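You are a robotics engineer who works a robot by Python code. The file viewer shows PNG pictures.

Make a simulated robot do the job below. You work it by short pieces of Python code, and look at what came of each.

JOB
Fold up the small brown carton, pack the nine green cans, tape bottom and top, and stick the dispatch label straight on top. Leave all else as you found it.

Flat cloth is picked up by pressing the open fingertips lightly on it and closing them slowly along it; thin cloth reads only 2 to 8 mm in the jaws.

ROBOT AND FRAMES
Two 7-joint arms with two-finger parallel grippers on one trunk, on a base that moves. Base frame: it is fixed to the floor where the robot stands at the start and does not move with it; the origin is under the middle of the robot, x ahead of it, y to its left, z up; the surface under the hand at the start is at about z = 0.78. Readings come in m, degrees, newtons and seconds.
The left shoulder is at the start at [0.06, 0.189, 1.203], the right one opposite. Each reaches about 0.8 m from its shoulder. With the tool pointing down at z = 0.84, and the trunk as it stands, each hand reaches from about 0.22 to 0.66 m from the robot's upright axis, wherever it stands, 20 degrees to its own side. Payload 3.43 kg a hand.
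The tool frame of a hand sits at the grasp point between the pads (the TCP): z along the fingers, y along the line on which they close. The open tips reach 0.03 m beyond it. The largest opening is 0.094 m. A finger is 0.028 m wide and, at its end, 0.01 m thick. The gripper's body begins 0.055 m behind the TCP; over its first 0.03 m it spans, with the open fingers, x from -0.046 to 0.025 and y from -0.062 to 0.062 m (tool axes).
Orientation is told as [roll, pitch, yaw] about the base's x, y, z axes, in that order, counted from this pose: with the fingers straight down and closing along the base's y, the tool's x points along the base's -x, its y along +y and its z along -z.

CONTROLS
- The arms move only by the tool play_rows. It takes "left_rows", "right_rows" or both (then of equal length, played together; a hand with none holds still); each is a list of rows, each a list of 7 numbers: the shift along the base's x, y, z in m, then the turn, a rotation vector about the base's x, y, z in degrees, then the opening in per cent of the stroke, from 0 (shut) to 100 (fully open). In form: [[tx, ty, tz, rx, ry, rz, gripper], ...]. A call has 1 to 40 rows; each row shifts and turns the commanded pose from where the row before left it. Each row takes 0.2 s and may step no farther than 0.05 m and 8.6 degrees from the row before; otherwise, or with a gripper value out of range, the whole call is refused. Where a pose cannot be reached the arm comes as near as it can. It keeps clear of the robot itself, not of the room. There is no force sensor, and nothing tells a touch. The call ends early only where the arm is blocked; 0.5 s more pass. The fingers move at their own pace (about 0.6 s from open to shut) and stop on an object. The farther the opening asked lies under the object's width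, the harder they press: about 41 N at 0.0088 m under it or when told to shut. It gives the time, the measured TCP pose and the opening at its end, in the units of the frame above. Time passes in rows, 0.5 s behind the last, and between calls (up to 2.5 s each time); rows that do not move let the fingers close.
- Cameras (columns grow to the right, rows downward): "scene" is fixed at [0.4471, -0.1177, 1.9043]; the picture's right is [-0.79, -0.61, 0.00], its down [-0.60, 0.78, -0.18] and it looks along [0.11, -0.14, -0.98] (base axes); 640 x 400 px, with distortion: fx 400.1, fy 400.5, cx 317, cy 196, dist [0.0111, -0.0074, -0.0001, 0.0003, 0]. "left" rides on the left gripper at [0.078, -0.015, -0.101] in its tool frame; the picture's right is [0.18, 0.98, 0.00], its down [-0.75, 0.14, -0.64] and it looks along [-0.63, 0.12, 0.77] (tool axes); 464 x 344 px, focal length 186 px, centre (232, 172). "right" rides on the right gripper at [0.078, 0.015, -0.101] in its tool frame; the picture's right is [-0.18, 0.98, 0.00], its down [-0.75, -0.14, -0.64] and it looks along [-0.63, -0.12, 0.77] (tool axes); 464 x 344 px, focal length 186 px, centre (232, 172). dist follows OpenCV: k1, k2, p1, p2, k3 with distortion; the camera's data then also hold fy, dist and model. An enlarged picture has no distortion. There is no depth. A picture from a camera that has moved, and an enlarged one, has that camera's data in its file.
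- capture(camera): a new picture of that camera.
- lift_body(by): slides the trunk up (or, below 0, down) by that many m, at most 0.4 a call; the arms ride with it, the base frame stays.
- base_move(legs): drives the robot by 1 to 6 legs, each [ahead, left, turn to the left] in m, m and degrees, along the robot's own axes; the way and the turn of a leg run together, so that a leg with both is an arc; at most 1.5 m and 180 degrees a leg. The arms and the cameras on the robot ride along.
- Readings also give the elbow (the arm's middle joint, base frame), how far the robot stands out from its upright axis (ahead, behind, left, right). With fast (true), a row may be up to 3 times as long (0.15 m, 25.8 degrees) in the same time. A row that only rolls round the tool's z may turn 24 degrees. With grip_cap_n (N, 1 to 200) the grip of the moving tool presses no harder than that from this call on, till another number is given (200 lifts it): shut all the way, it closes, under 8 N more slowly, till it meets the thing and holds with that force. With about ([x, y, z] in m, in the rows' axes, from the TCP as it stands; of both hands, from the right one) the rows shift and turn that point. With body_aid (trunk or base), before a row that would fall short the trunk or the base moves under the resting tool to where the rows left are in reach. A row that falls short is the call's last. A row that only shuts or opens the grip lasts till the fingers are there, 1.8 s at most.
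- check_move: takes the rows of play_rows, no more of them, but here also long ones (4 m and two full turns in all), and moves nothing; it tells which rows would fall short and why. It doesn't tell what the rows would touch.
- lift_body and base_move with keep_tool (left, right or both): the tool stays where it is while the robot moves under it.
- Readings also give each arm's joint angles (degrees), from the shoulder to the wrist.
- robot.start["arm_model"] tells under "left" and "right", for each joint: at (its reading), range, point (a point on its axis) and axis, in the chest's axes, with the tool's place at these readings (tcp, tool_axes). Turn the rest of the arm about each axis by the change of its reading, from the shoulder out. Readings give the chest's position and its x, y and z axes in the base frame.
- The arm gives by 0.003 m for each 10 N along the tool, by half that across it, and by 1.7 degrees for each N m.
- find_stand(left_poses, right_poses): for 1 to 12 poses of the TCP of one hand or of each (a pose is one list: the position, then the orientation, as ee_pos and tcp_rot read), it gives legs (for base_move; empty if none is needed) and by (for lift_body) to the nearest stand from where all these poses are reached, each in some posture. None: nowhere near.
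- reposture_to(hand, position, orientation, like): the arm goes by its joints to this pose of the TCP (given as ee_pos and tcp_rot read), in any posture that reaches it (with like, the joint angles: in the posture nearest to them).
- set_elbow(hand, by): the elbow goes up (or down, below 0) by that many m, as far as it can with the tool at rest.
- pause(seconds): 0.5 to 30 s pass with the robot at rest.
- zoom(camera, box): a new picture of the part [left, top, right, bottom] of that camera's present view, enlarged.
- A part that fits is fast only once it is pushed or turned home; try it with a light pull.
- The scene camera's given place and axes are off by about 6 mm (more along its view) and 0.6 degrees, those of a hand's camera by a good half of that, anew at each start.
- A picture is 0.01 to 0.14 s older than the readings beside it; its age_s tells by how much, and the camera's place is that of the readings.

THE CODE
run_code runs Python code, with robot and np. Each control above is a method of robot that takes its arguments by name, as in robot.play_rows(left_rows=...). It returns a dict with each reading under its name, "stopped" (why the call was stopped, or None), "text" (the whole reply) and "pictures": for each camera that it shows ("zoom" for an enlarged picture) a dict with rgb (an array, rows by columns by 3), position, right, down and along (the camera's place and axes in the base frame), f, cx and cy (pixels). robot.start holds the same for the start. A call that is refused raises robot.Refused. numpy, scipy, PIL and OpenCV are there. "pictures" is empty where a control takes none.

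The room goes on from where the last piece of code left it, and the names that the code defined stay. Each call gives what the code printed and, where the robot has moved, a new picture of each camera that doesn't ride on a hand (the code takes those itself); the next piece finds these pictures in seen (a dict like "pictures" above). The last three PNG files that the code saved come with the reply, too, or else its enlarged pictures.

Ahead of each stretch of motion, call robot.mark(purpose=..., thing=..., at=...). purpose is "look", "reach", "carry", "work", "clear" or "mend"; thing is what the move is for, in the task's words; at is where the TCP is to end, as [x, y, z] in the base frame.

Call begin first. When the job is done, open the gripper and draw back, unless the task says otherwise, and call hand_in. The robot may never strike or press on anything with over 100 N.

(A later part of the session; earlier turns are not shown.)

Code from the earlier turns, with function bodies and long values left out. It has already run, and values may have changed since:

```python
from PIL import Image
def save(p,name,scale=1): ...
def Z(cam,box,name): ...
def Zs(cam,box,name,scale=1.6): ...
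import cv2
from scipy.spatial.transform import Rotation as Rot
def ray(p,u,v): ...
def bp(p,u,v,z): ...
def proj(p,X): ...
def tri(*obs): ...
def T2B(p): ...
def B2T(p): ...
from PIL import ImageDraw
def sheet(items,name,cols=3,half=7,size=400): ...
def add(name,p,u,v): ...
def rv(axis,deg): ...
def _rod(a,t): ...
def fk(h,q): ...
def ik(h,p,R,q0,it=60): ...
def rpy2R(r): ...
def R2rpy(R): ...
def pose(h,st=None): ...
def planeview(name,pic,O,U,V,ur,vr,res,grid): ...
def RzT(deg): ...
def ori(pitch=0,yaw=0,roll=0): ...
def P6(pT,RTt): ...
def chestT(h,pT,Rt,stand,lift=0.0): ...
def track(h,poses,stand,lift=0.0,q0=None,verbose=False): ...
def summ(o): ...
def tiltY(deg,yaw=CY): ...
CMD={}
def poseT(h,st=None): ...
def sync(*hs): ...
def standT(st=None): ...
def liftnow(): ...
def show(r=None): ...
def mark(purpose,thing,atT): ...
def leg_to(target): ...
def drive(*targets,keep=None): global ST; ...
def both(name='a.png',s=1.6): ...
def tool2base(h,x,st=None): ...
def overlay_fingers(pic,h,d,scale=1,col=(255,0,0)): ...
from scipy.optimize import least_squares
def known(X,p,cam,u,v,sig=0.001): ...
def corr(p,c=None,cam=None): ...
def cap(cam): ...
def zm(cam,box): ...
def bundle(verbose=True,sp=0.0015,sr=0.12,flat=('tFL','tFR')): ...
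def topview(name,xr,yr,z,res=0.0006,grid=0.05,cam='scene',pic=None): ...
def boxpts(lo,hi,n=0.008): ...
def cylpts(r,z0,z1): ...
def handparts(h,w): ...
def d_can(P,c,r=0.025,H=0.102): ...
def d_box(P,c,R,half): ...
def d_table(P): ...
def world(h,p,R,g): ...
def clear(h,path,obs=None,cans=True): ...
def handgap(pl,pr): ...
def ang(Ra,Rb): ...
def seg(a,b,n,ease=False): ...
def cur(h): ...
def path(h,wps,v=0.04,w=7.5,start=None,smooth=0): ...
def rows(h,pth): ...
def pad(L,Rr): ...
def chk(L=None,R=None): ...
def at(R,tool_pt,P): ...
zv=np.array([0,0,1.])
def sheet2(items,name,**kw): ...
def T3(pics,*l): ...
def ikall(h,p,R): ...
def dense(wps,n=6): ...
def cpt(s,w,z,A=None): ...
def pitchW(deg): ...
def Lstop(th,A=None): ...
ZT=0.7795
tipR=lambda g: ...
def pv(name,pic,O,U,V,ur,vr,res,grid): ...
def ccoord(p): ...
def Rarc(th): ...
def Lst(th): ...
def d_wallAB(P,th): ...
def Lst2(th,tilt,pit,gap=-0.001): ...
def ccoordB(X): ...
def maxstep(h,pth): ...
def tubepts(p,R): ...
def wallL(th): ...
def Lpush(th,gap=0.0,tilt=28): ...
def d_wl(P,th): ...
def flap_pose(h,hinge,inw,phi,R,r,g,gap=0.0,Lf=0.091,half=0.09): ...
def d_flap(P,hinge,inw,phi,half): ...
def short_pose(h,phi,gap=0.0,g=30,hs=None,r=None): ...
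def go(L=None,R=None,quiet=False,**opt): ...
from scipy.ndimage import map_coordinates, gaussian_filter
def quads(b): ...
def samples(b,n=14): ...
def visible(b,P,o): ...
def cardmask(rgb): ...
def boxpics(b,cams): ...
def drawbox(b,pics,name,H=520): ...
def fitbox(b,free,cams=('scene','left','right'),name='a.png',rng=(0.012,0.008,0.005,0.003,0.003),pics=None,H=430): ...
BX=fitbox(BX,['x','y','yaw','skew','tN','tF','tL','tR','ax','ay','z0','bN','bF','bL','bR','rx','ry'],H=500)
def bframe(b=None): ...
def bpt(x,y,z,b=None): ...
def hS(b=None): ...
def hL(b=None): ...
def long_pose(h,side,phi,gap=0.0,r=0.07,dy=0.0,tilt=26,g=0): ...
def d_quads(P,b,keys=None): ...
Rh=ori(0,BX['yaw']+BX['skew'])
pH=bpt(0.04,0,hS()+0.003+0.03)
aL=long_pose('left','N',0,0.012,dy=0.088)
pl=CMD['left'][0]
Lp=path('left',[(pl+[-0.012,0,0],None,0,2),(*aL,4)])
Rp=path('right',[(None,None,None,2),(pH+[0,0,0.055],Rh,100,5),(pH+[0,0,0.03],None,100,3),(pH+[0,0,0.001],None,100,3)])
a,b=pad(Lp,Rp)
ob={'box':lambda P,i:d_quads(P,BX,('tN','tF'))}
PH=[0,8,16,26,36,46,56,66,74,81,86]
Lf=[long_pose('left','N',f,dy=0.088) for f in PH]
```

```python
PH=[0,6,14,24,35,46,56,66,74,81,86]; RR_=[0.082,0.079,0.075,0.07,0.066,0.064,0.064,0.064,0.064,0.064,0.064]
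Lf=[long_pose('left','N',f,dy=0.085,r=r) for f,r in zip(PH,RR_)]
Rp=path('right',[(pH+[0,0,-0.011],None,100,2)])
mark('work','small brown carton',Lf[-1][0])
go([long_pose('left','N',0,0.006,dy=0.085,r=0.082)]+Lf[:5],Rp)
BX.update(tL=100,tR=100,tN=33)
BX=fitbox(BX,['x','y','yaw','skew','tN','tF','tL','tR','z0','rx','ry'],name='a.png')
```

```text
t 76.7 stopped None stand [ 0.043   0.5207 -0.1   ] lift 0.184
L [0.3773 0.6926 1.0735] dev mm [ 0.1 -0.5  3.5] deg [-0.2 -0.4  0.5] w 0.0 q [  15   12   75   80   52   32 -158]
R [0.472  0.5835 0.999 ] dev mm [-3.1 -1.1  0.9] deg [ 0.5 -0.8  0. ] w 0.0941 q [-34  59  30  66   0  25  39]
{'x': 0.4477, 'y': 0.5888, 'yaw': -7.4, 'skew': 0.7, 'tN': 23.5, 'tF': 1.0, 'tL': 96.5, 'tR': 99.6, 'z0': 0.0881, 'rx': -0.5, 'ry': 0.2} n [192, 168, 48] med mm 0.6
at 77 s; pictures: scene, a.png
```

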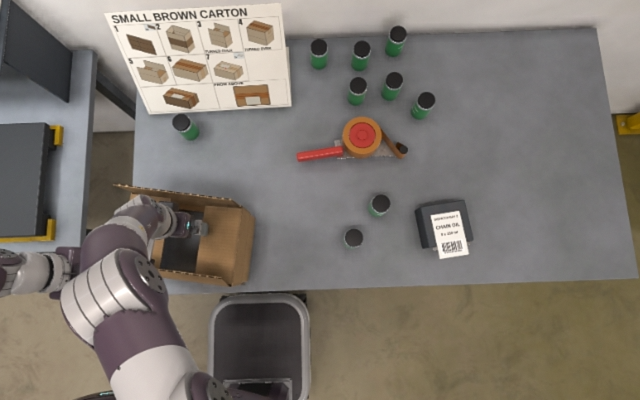

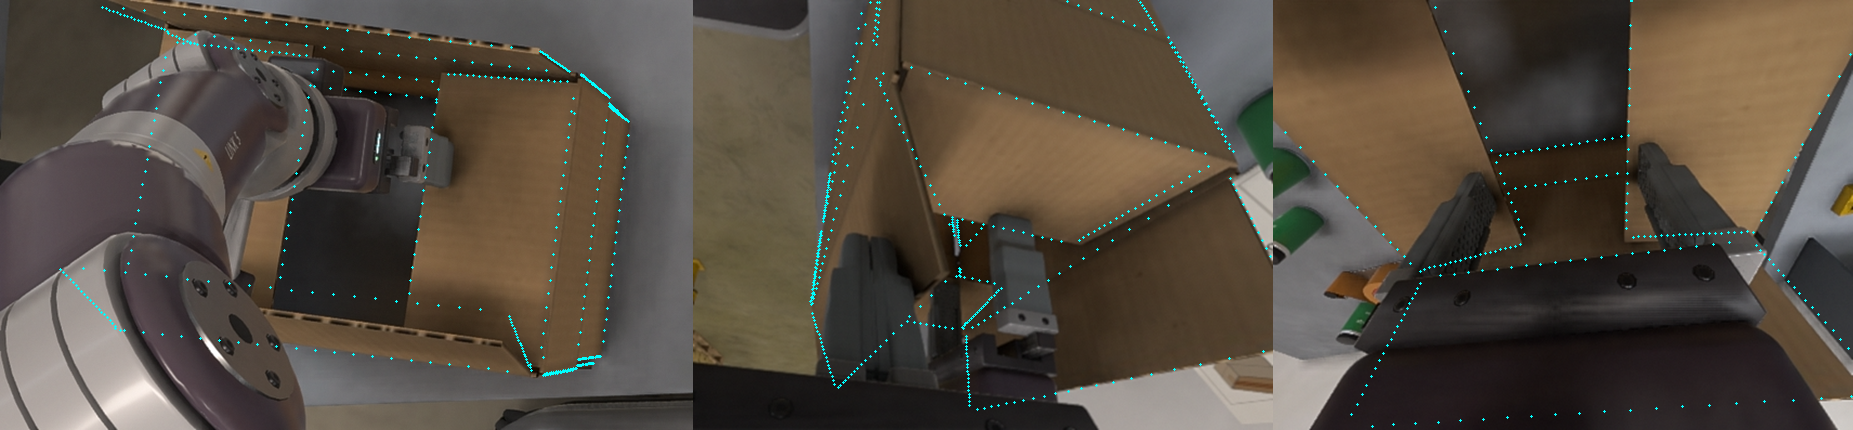

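```python
BX.update(x=0.455,yaw=-10,skew=3,tN=12)
BX=fitbox(BX,['x','y','yaw','skew','tN','tF','tL','tR','z0','rx','ry'],name='b.png')
L2,R2=both('a.png')
save(zm('left',[215,30,400,190]),'c.png',2)
```

```text
{'x': 0.4513, 'y': 0.5883, 'yaw': -9.1, 'skew': 1.5, 'tN': 12.5, 'tF': 1.5, 'tL': 96.0, 'tR': 99.5, 'z0': 0.0879, 'rx': -0.5, 'ry': 0.8} n [233, 191, 67] med mm 0.8
at 77 s; pictures: b.png, a.png, c.png
```

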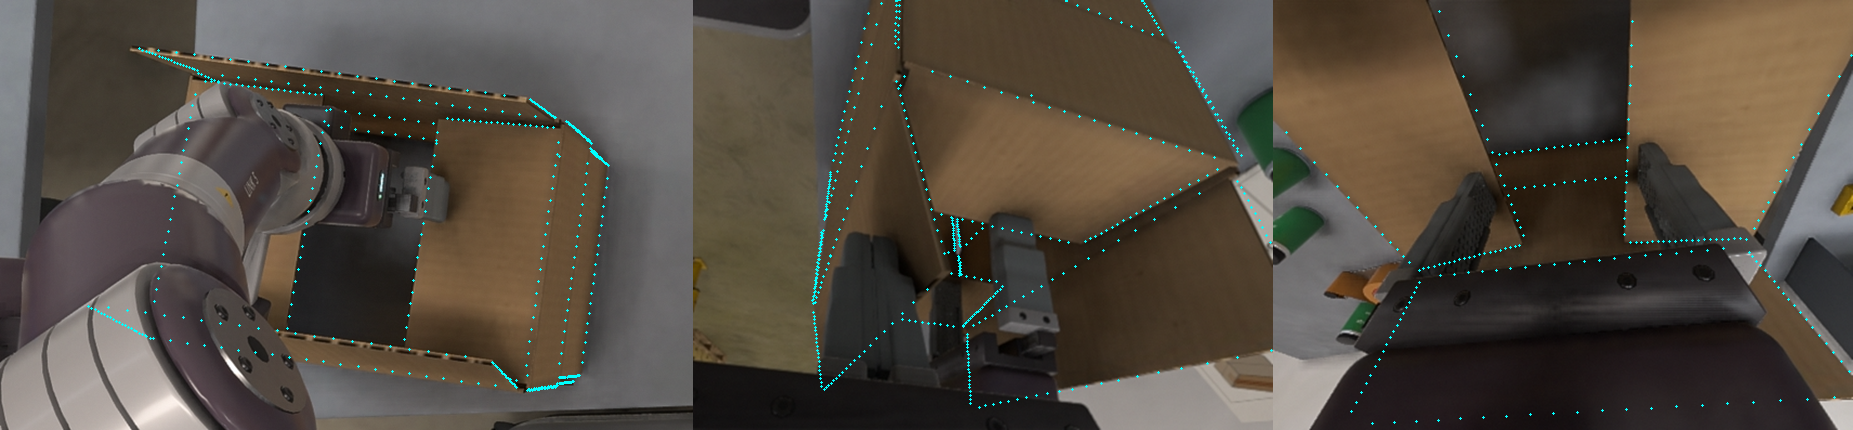

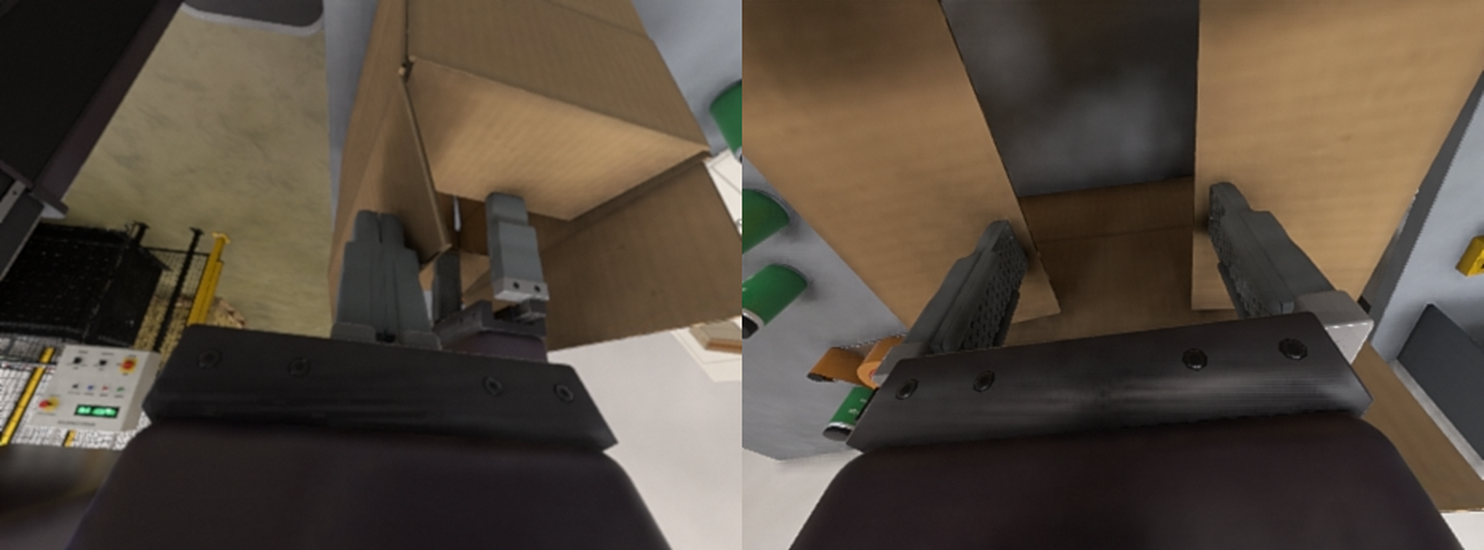

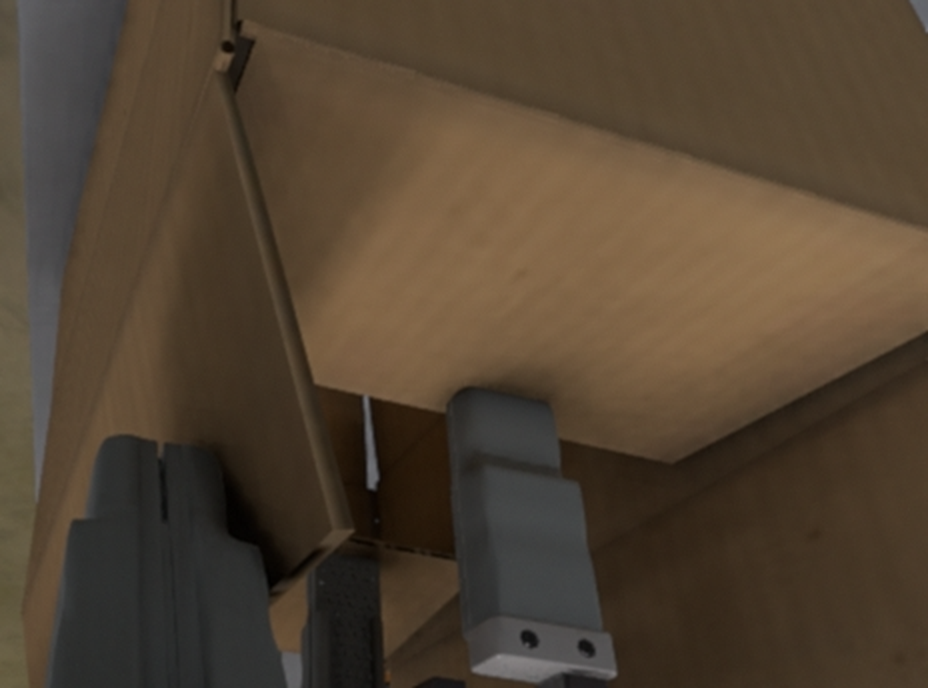

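```python
c,ex,ey,nx=bframe(); pl0=CMD['left'][0].copy()
def arcL(phi,r=0.06,p0=12.5): return pl0+nx*r*(np.sin(np.radians(phi))-np.sin(np.radians(p0)))+zv*r*(np.cos(np.radians(phi))-np.cos(np.radians(p0)))
go([(arcL(f)+[0,0,-0.001],CMD['left'][1],0) for f in (17,22,27)],None)
BX.update(tN=24)
BX=fitbox(BX,['x','y','yaw','skew','tN','tF','tL','tR','z0','rx','ry'],name='b.png')
```

```text
t 77.7 stopped None stand [ 0.0431  0.5207 -0.1   ] lift 0.184
L [0.39   0.6909 1.0661] dev mm [-1.3 -0.   2.2] deg [-0.3 -0.4  0.3] w 0.0 q [  14   16   74   77   52   33 -156]
R [0.4726 0.5835 0.9994] dev mm [-2.6 -1.1  1.3] deg [ 0.5 -0.7 -0.1] w 0.0941 q [-34  59  30  66   0  25  39]
{'x': 0.4601, 'y': 0.5846, 'yaw': -11.7, 'skew': 1.4, 'tN': 14.8, 'tF': 1.8, 'tL': 95.4, 'tR': 96.9, 'z0': 0.0863, 'rx': -0.1, 'ry': 0.7} n [231, 185, 52] med mm 0.8
at 78 s; pictures: scene, b.png
```

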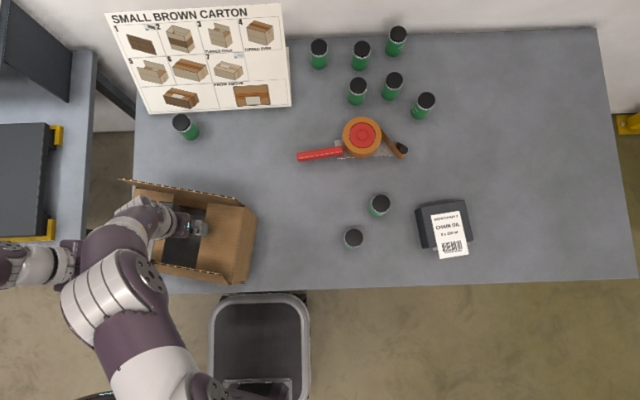

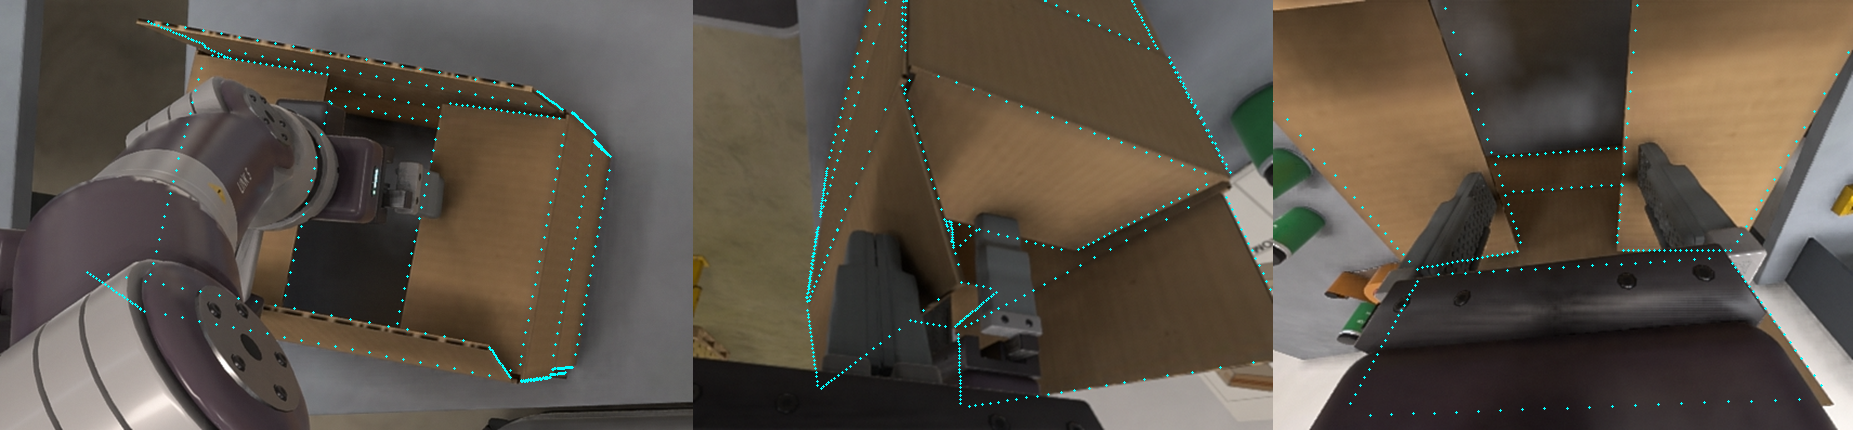

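```python
c,ex,ey,nx=bframe(); pl=CMD['left'][0]
RL=ori(20,BX['yaw']-90)
def topedge(side,dy,phi=None):
    k=-1 if side=='N' else 1; c,ex,ey,nx=bframe(); t=np.radians(BX['t'+side] if phi is None else phi)
    return bpt(k*0.091,dy,hL())+0.091*(zv*np.cos(t)-k*nx*np.sin(t))+0.0015*(k*nx*np.cos(t)+zv*np.sin(t))
tipL=[0.011,0,0.0305]
hv=at(RL,tipL,topedge('N',0.095,8)+[0,0,0.012])
Lp=path('left',[(pl-0.012*nx+[0,0,0.008],None,0,2),(hv-0.014*nx+[0,0,-0.004],RL,0,3),(hv,RL,0,2)])
print(handgap(Lp,[cur('right')]*9)); 
mark('mend','small brown carton',hv)
go(Lp,None)
BX.update(tN=8)
BX=fitbox(BX,['x','y','yaw','skew','tN','tF','tL','tR','z0'],name='b.png')
save(zm('left',[150,60,330,195]),'c.png',2)
```

```text
(0.0383, 6)
t 79.5 stopped None stand [ 0.0431  0.5207 -0.1   ] lift 0.184
L [0.4025 0.6916 1.1158] dev mm [ 1.7 -0.1  1.1] deg [-0.4 -0.5  0.7] w 0.0 q [   9   10   65   85   38   32 -145]
R [0.4722 0.5837 0.9989] dev mm [-2.9 -0.9  0.8] deg [ 0.7 -0.5 -0.1] w 0.094 q [-34  59  30  66   0  24  39]
{'x': 0.4605, 'y': 0.5835, 'yaw': -12.5, 'skew': 1.4, 'tN': 3.5, 'tF': 2.8, 'tL': 98.6, 'tR': 98.4, 'z0': 0.0897} n [261, 220, 68] med mm 0.8
at 79 s; pictures: scene, b.png, c.png
```

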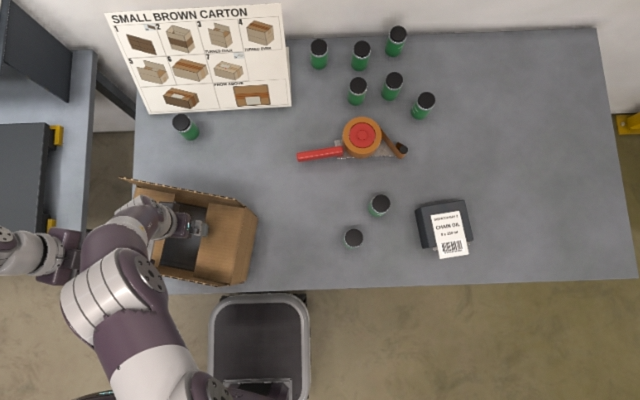

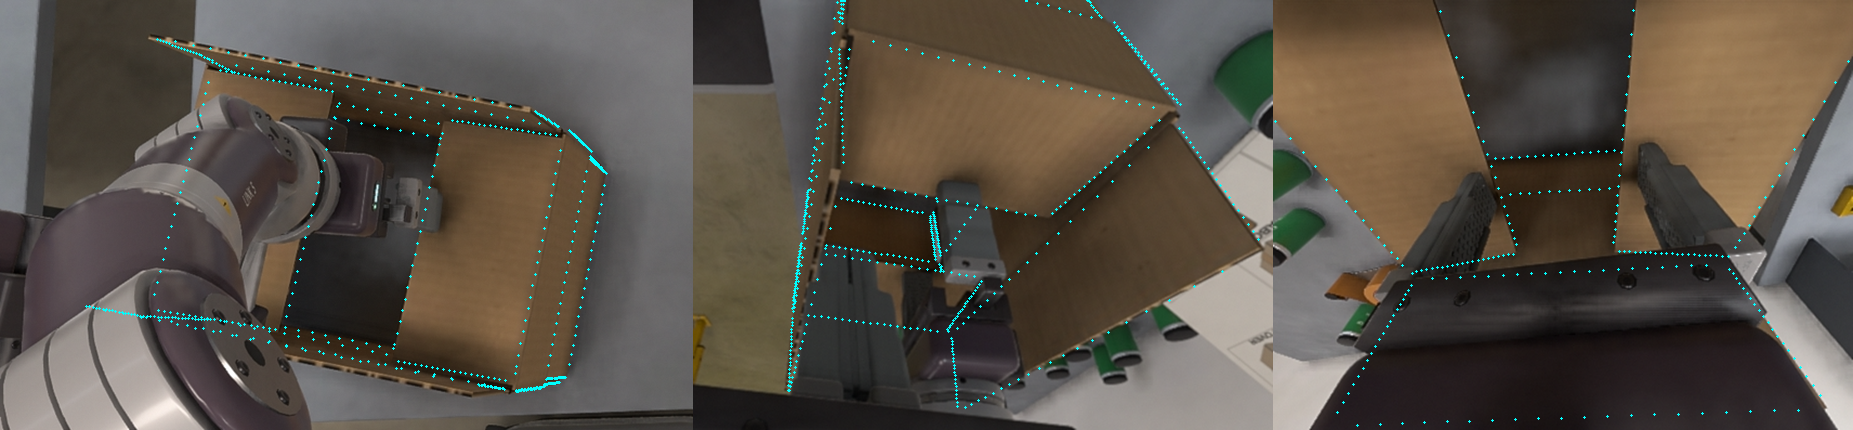

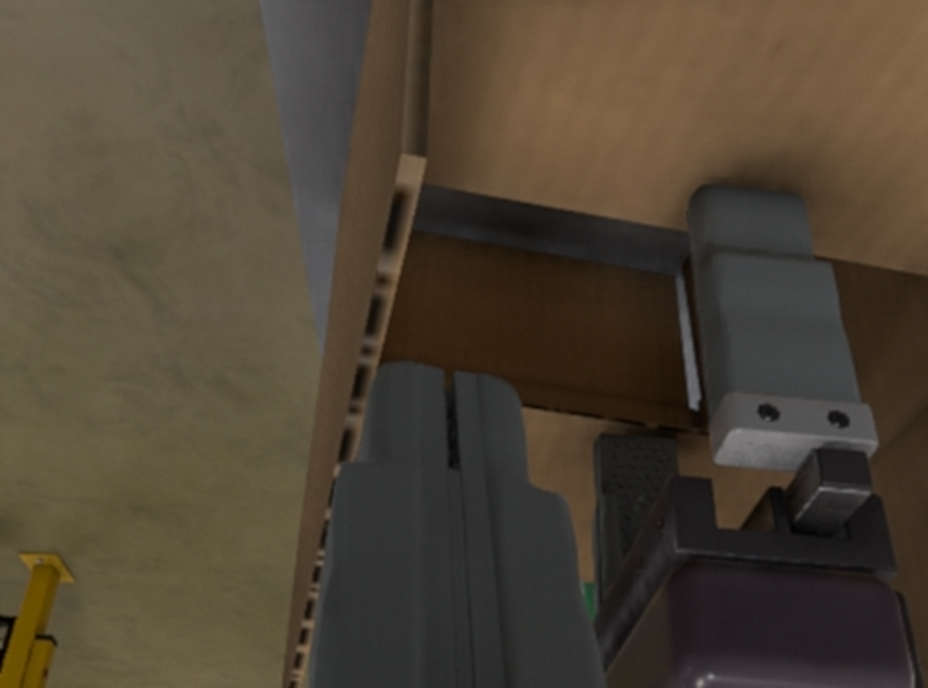

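```python
pz=zm('left',[150,60,330,195])
p,R=poseT('left'); print('tip',p+R@np.array(tipL), 'model edge',topedge('N',0.095,0),topedge('N',0.128,0))
for z in (1.068,1.072,1.076): print(z,[B2T(bp(pz,u/2,v/2,z)) for u,v in ((412,157),(370,350),(330,500))])
```

```text
tip [0.4028 0.6912 1.0834] model edge [0.3903 0.694  1.0744] [0.3974 0.7262 1.0744]
1.068 [array([0.4008, 0.7205, 1.068 ]), array([0.3928, 0.6836, 1.068 ]), array([0.3815, 0.6385, 1.068 ])]
1.072 [array([0.4011, 0.7235, 1.072 ]), array([0.3934, 0.688 , 1.072 ]), array([0.3825, 0.6445, 1.072 ])]
1.076 [array([0.4015, 0.7264, 1.076 ]), array([0.3941, 0.6923, 1.076 ]), array([0.3836, 0.6504, 1.076 ])]
at 79 s; pictures: 360_zoom.png
```

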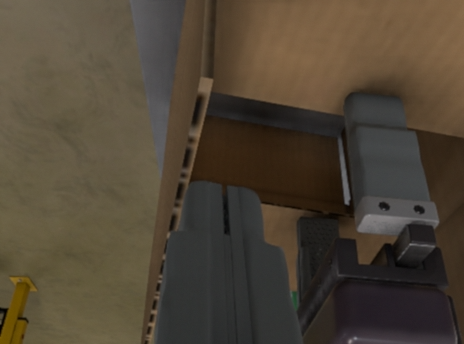

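```python
c,ex,ey,nx=bframe(); pl=CMD['left'][0].copy()
p_on=pl-0.0082*nx+[0,0,-0.0104]
def arcE(phi,pre,r=0.091,p0=2.5): return p_on+nx*(r*np.sin(np.radians(phi))-0.091*np.sin(np.radians(p0)))+zv*(r*np.cos(np.radians(phi))-0.091-pre)
mark('work','small brown carton',arcE(25,0.006))
Lp=[(pl-0.0082*nx+[0,0,-0.003],RL,0),(p_on+[0,0,0.002],RL,0),(arcE(2.5,0.003),RL,0),(arcE(2.5,0.0065),RL,0),(arcE(6,0.0065),RL,0),(arcE(12,0.0065),RL,0),(arcE(18,0.0065),RL,0),(arcE(24,0.006),RL,0)]
go(Lp,None)
BX.update(tN=22)
BX=fitbox(BX,['x','y','yaw','skew','tN','tF','tL','tR','z0'],name='b.png')
save(zm('left',[150,60,330,195]),'c.png',1.5)
```

```text
t 81.6 stopped None stand [ 0.0431  0.5207 -0.1   ] lift 0.183
L [0.4281 0.686  1.0974] dev mm [ 3.  -0.3  7. ] deg [-0.5 -0.7  0.8] w 0.0 q [   8   17   63   78   38   33 -143]
R [0.4716 0.5818 0.999 ] dev mm [-3.6 -2.8  0.9] deg [ 0.8 -0.5 -0.1] w 0.094 q [-34  59  30  66   1  24  39]
{'x': 0.4613, 'y': 0.5841, 'yaw': -13.2, 'skew': 2.0, 'tN': 23.5, 'tF': 2.8, 'tL': 99.2, 'tR': 98.7, 'z0': 0.089} n [227, 105, 58] med mm 0.6
at 82 s; pictures: scene, b.png, c.png
```

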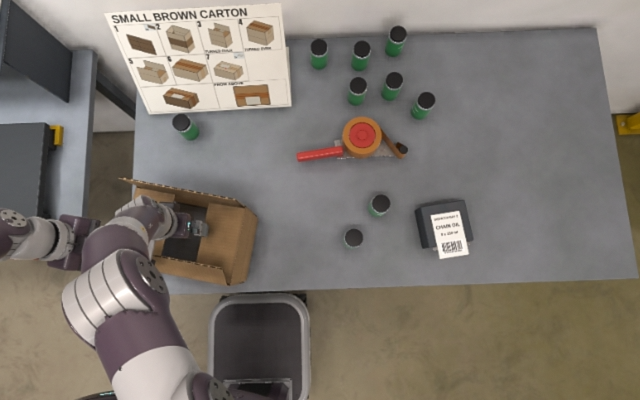

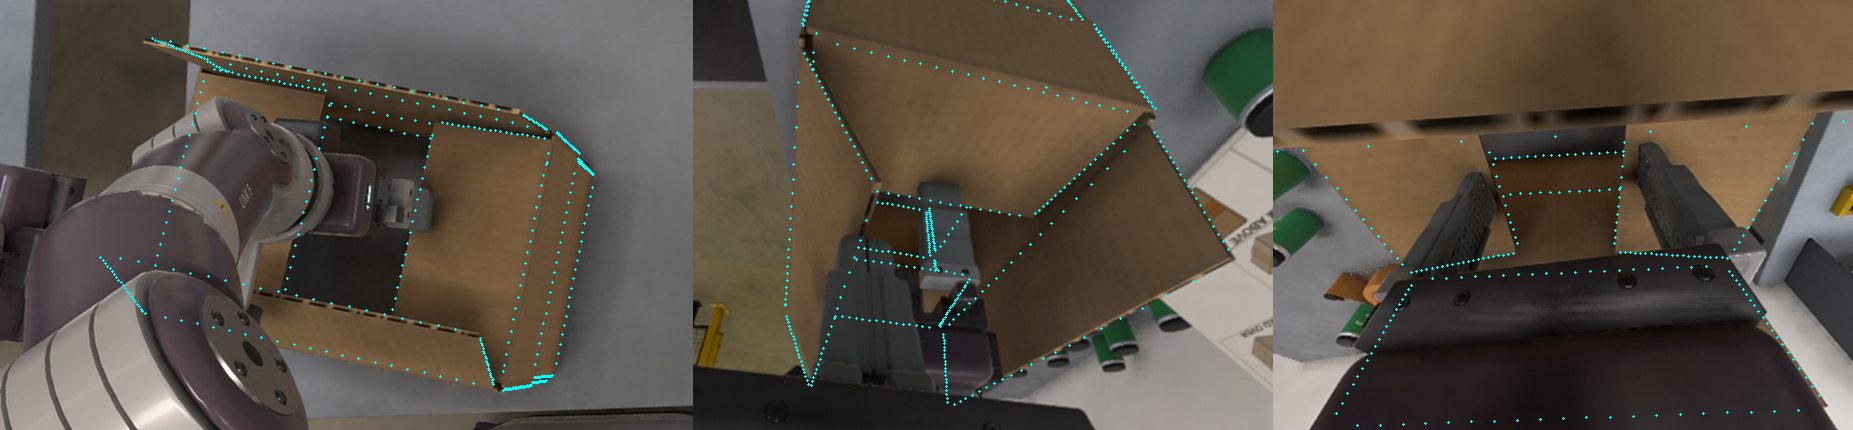

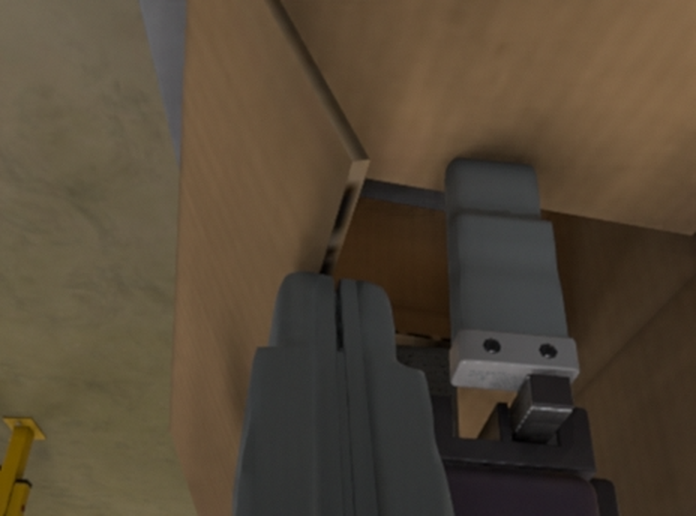

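```python
Lp=[(arcE(f,pre,r),RL,0) for f,pre,r in ((30,0.005,0.091),(37,0.004,0.091),(44,0.003,0.089),(50,0.002,0.087),(55,0.002,0.085))]
print(handgap(Lp,[cur('right')]*9),clear('right',[cur('right')],{'N%d'%f:(lambda P,i,f=f:d_quads(P,{**BX,'tN':f},('tN',))) for f in (40,50,58)}))
go(Lp,None)
BX.update(tN=55)
BX=fitbox(BX,['x','y','yaw','skew','tN','tF','tL','tR','z0'],name='b.png')
```

```text
(0.007, 4) {('fin', 'N40'): (0.0209, 0), ('fin', 'N50'): (0.0105, 0), ('fin', 'N58'): (0.0028, 0), ('body', 'N40'): (0.0117, 0), ('body', 'N50'): (0.0099, 0), ('body', 'N58'): (0.0195, 0)}
t 83.1 stopped None stand [ 0.0431  0.5207 -0.1   ] lift 0.183
L [0.4612 0.6788 1.0656] dev mm [ 4.2 -0.4  5.5] deg [-0.5 -1.   0.8] w 0.0 q [   6   28   61   69   38   33 -141]
R [0.4714 0.5817 0.9989] dev mm [-3.8 -2.9  0.8] deg [ 0.6 -0.2 -0.1] w 0.0941 q [-34  59  30  66   1  25  39]
{'x': 0.4541, 'y': 0.5851, 'yaw': -11.8, 'skew': 0.2, 'tN': 53.9, 'tF': 1.4, 'tL': 93.7, 'tR': 96.0, 'z0': 0.0863} n [237, 124, 40] med mm 0.8
at 83 s; pictures: scene, b.png
```

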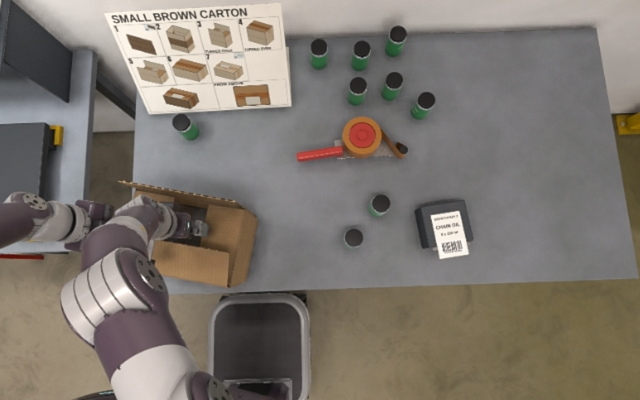

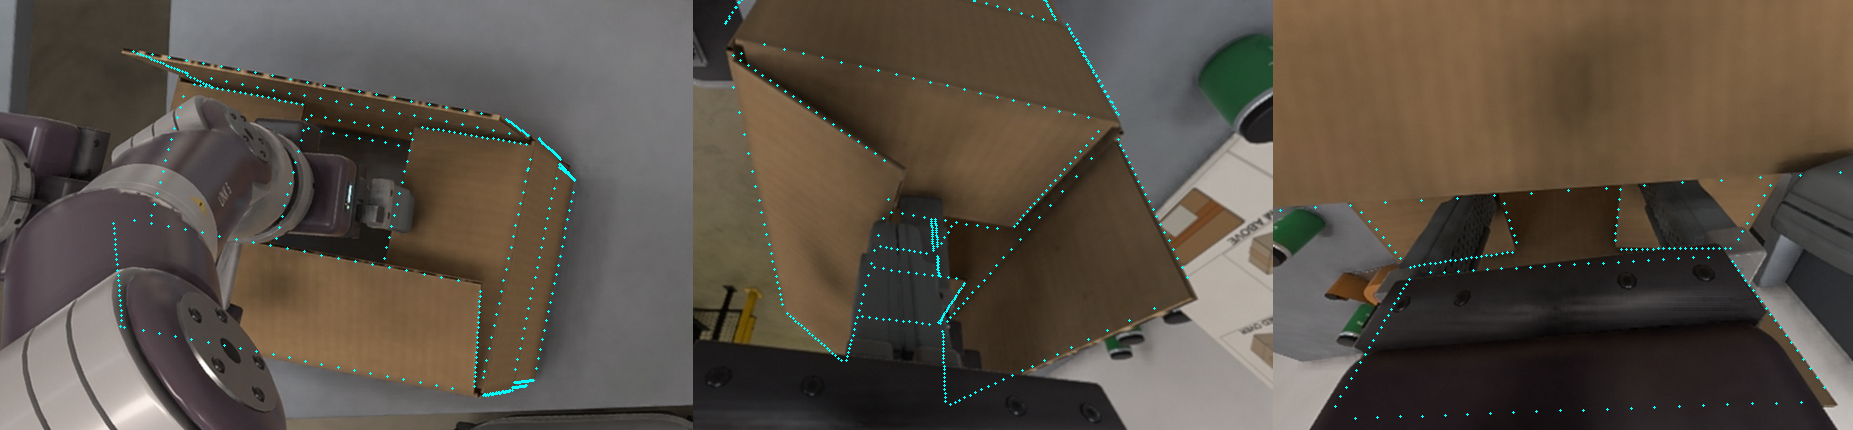

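```python
c,ex,ey,nx=bframe(); pr=CMD['right'][0].copy()
RF=ori(0,BX['yaw'])
hvR=at(RF,[0,0,0.03],topedge('F',-0.02,1.5)+0.005*nx+[0,0,0.012])
Rp=path('right',[(pr+0.008*nx+[0,0,0.018],None,100,2),(pr+0.02*nx-0.012*ey+[0,0,0.05],RF,70,2),(hvR-0.04*nx+[0,0,0.005],RF,50,3),(hvR,RF,50,2)])
pl=CMD['left'][0].copy()
def arcE2(phi,pre=0.0): return pl+nx*0.091*(np.sin(np.radians(phi))-np.sin(np.radians(54)))+zv*(0.091*(np.cos(np.radians(phi))-np.cos(np.radians(54)))-pre)
Lp=[cur('left')]*4+[(arcE2(f)-0.002*nx*(f-54)/34,RL,0) for f in (61,69,77,84,88)]
print(handgap(Lp,Rp),clear('right',Rp,{'F':lambda P,i:d_quads(P,BX,('tF',)),'N':lambda P,i:d_quads(P,BX,('tN',))}),Lp[-1][0]+RL@np.array(tipL),hL())
chk(Lp,Rp)
```

```text
(0.0104, 0) {('fin', 'N'): (0.0191, 0), ('body', 'F'): (0.0232, 0), ('body', 'N'): (0.0283, 0), ('fin', 'F'): (0.0128, 8)} [0.4719 0.676  0.9773] 0.9799949327090335
check(9/1): every row is in reach
at 83 s; pictures: scene
```

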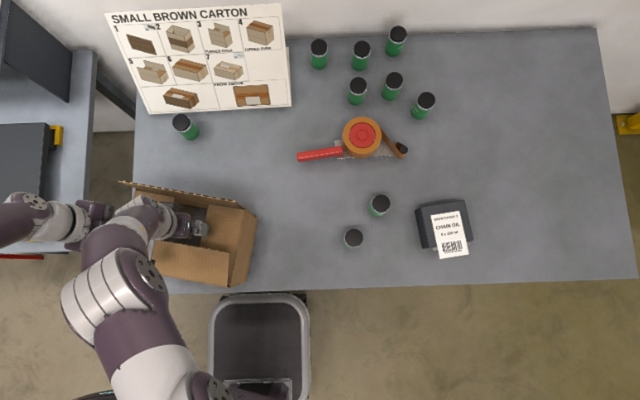

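```python
Lp[-1]=(arcE2(86.5)-0.002*nx,RL,0)
mark('work','small brown carton',Lp[-1][0])
go(Lp,Rp)
BX.update(tN=87,tL=90,tR=90)
BX=fitbox(BX,['x','y','yaw','skew','tN','tF','z0'],name='b.png')
L2,R2=both('a.png')
```

```text
t 85.4 stopped None stand [ 0.0431  0.5207 -0.1   ] lift 0.183
L [0.4754 0.6741 1.0146] dev mm [ 3.6 -2.   2.5] deg [-0.4 -0.6  0.8] w 0.0 q [   5   40   59   60   39   32 -142]
R [0.5393 0.5443 1.1127] dev mm [-3.8 -2.  -0.3] deg [ 0.9 -0.3 -0.2] w 0.047 q [-26  49  24  68   1  39  37]
{'x': 0.454, 'y': 0.5844, 'yaw': -12.0, 'skew': 0.3, 'tN': 87.9, 'tF': 3.1, 'z0': 0.0881} n [205, 107, 95] med mm 0.8
at 85 s; pictures: scene, b.png, a.png
```

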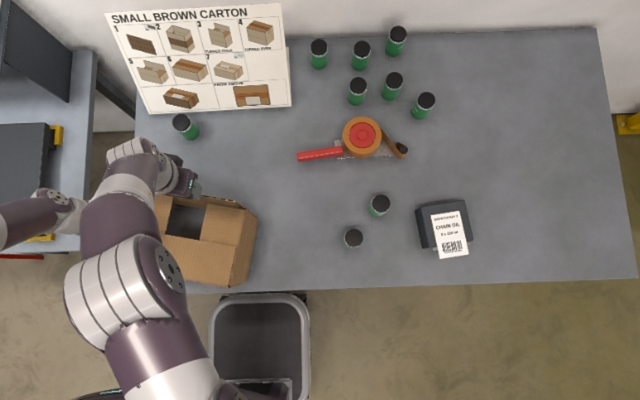

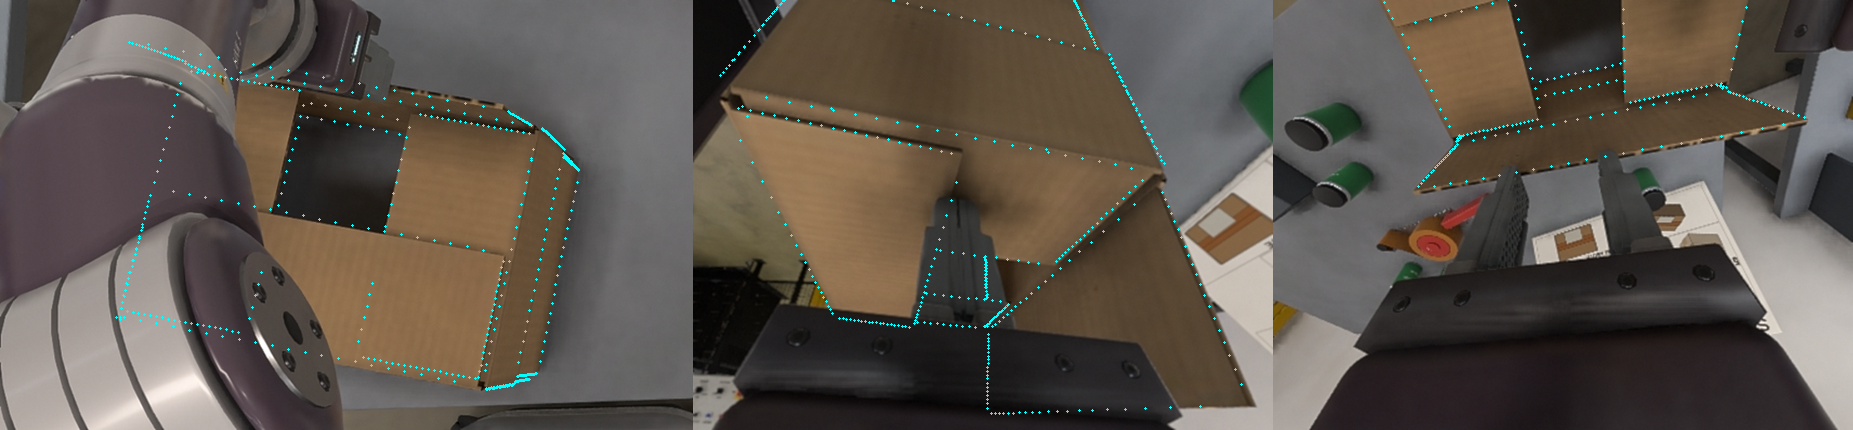

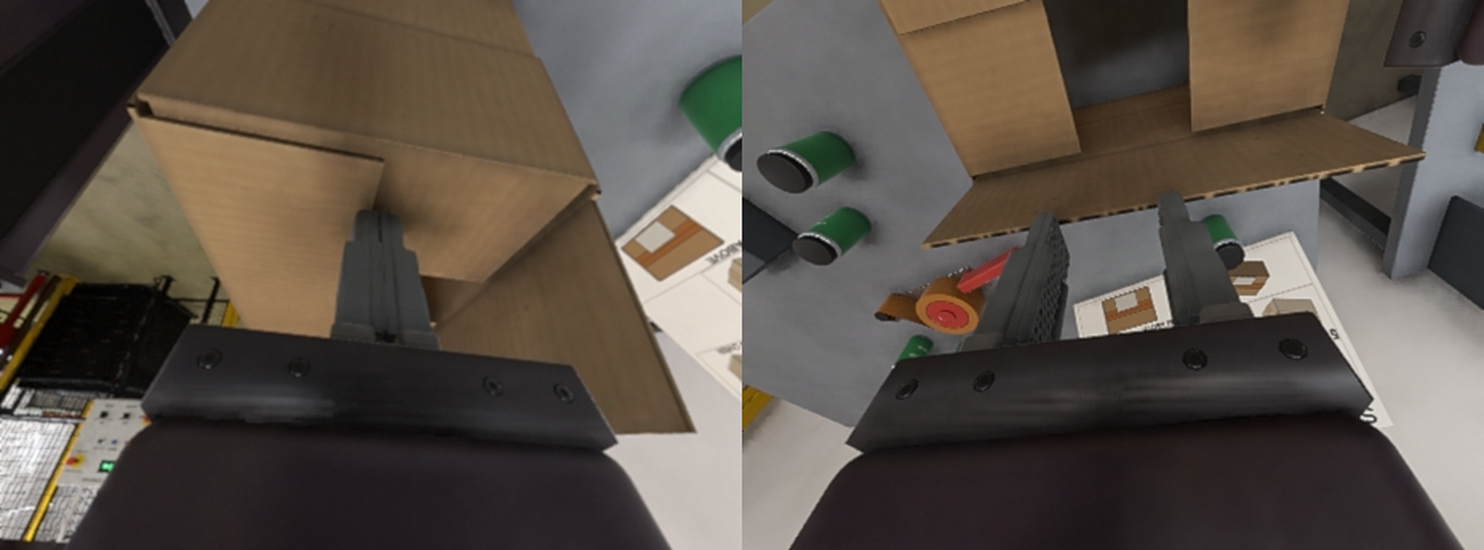

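```python
c,ex,ey,nx=bframe(); pl=CMD['left'][0].copy(); pr=CMD['right'][0].copy()
pwait=bpt(0,0.135,1.135)
Lp=path('left',[(pl-0.006*nx+[0,0,0.03],None,0,2),(pl-0.024*nx+[0,0,0.075],None,0,2),(pwait,ori(20,BX['yaw']-90),60,3)])
p_onR=pr+[0,0,-0.0098]
def arcF(phi,pre,r=0.091,p0=3): return p_onR-nx*(r*np.sin(np.radians(phi))-0.091*np.sin(np.radians(p0)))+zv*(r*np.cos(np.radians(phi))-0.091-pre)
Rp=[cur('right')]*5+[(p,RF,50) for p in (p_onR+[0,0,0.002],arcF(3,0.003),arcF(3,0.006),arcF(8,0.006),arcF(15,0.006),arcF(23,0.0055),arcF(31,0.005))]
a,b=pad(Lp,Rp); print(handgap(a,b))
mark('work','small brown carton',Rp[-1][0])
go(Lp,Rp)
BX.update(tN=45,tF=30)
BX=fitbox(BX,['x','y','yaw','skew','tN','tF','z0'],name='b.png',rng=(0.02,0.012,0.008,0.005,0.003))
```

```text
(0.0642, 3)
t 88.3 stopped None stand [ 0.043   0.5207 -0.1   ] lift 0.183
L [0.4854 0.717  1.1367] dev mm [3.3 0.5 1.7] deg [-0.5 -0.9  0.4] w 0.0566 q [  11   22   54   71   28   44 -135]
R [0.4996 0.5536 1.0911] dev mm [-2.3 -1.4  5.9] deg [ 0.4 -0.6 -0.1] w 0.0471 q [-29  46  28  73   0  32  41]
{'x': 0.4559, 'y': 0.5841, 'yaw': -11.3, 'skew': 0.7, 'tN': 42.0, 'tF': 31.3, 'z0': 0.0877} n [187, 178, 119] med mm 0.8
at 88 s; pictures: scene, b.png
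```

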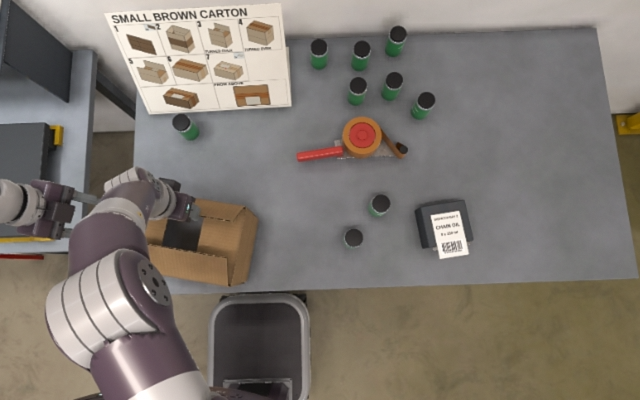

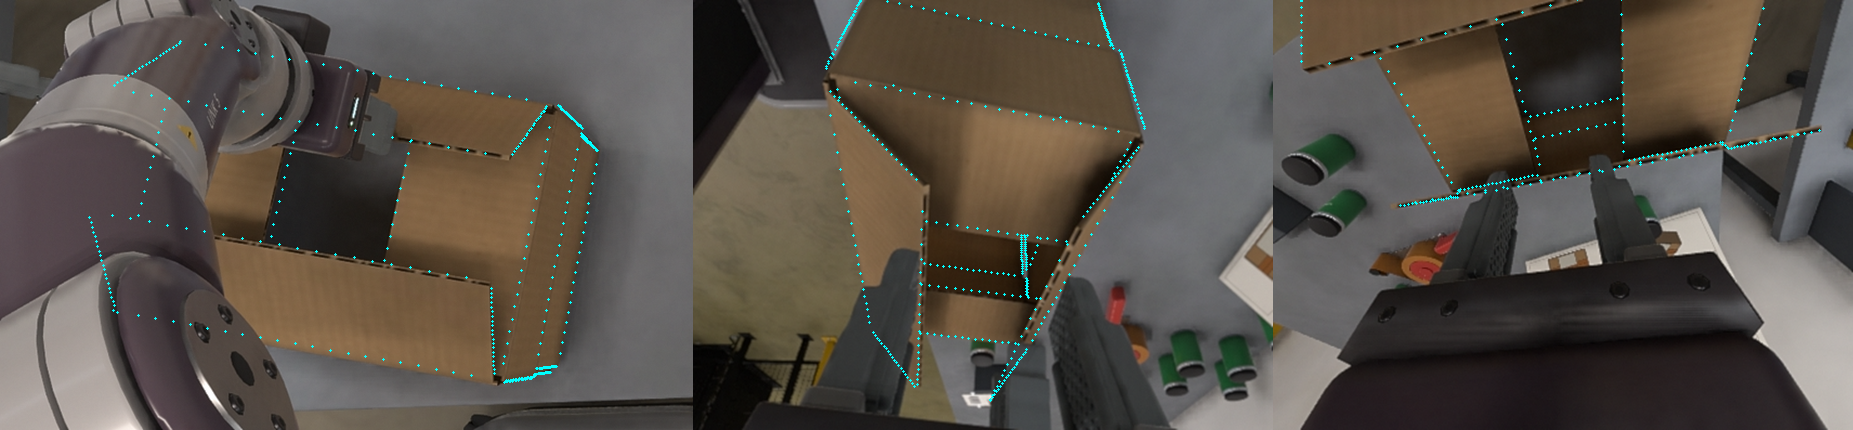

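```python
Rp=[(arcF(f,pre),RF,50) for f,pre in ((39,0.0045),(47,0.004),(55,0.0035),(63,0.003),(71,0.003),(78,0.003),(84,0.003),(87,0.0025))]
print(Rp[-1][0][2]-0.03,hL(),clear('right',Rp,{'N':lambda P,i:d_quads(P,BX,('tN',))}),handgap([cur('left')]*9,Rp))
mark('work','small brown carton',Rp[-1][0])
go(None,Rp+[Rp[-1]]*6)
pr=CMD['right'][0].copy()
Rp=path('right',[(pr+0.006*nx+[0,0,0.03],None,50,2),(pr+0.03*nx+[0,0,0.085],None,60,2),([0.50,0.36,1.14],ori(0,40),70,7)],smooth=1)
mark('clear','small brown carton',Rp[-1][0])
go(None,Rp)
BX.update(tN=42,tF=42)
BX=fitbox(BX,['x','y','yaw','skew','tN','tF','z0'],name='b.png',cams=('scene','left'))
```

```text
0.984465586722379 0.9814409182899827 {('fin', 'N'): (0.0204, 6), ('body', 'N'): (0.0215, 7)} (0.0723, 3)
t 91.2 stopped None stand [ 0.0431  0.5207 -0.1   ] lift 0.183
L [0.4856 0.7173 1.1366] dev mm [3.4 0.9 1.6] deg [-0.5 -0.9  0.4] w 0.0566 q [  11   22   54   71   28   44 -135]
R [0.4569 0.5628 1.0164] dev mm [-2.  -1.4  1.9] deg [ 0.6 -0.5 -0.1] w 0.0473 q [-33  52  34  73   1  21  44]
t 94.1 stopped None stand [ 0.0431  0.5207 -0.1   ] lift 0.182
L [0.4857 0.7169 1.1365] dev mm [3.6 0.5 1.5] deg [-0.5 -0.8  0.3] w 0.0566 q [  11   22   54   71   28   44 -135]
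R [0.4978 0.3582 1.1391] dev mm [-2.2 -1.8 -0.9] deg [0.9 0.4 0.3] w 0.0658 q [ -3  29  34  89   2  29 -39]
{'x': 0.4602, 'y': 0.5848, 'yaw': -10.5, 'skew': -0.5, 'tN': 42.0, 'tF': 47.5, 'z0': 0.0903} n [73, 145] med mm 0.7
at 94 s; pictures: scene, b.png
```

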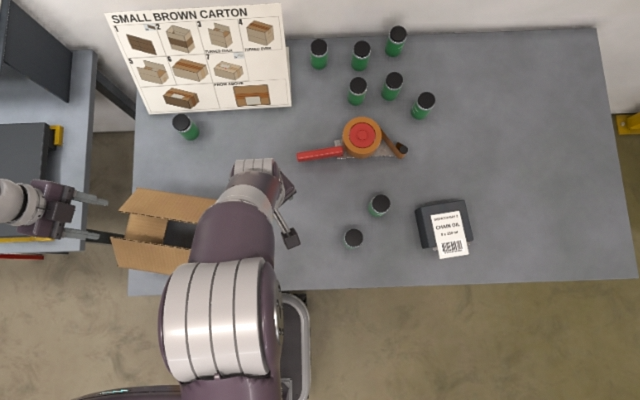

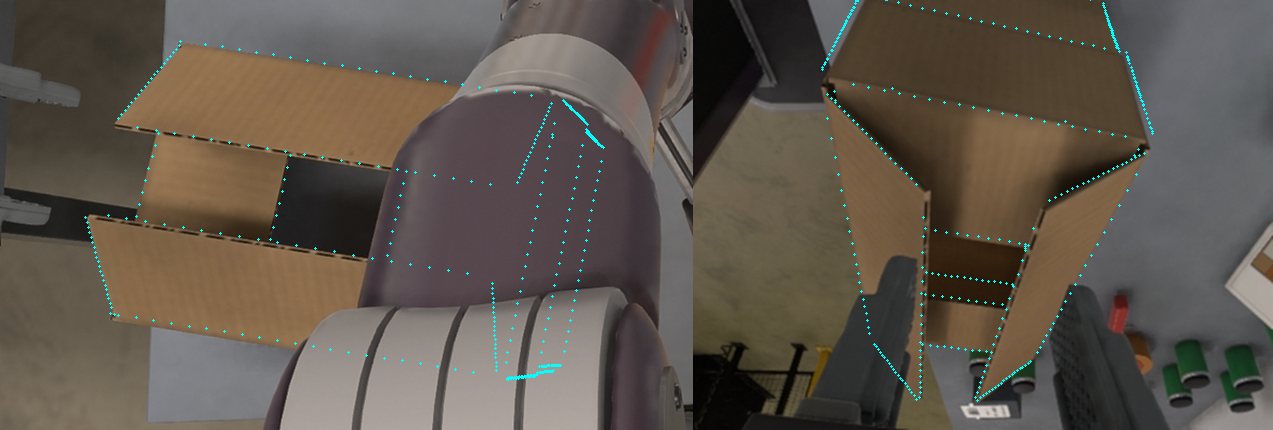

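```python
L2,R2=both('a.png')
GP=sheet2([('scene',[0.689,0.024,0.835]),('scene',[0.734,0.137,0.84]),('scene',[0.685,0.315,0.825]),('scene',[0.70,0.2,0.825]),
           ('right',[0.689,0.024,0.835]),('right',[0.734,0.137,0.84]),('right',[0.685,0.315,0.825]),('right',[0.70,0.2,0.825])],'b.png',cols=4,half=16,size=380)
```

```text
at 94 s; pictures: a.png, b.png
```

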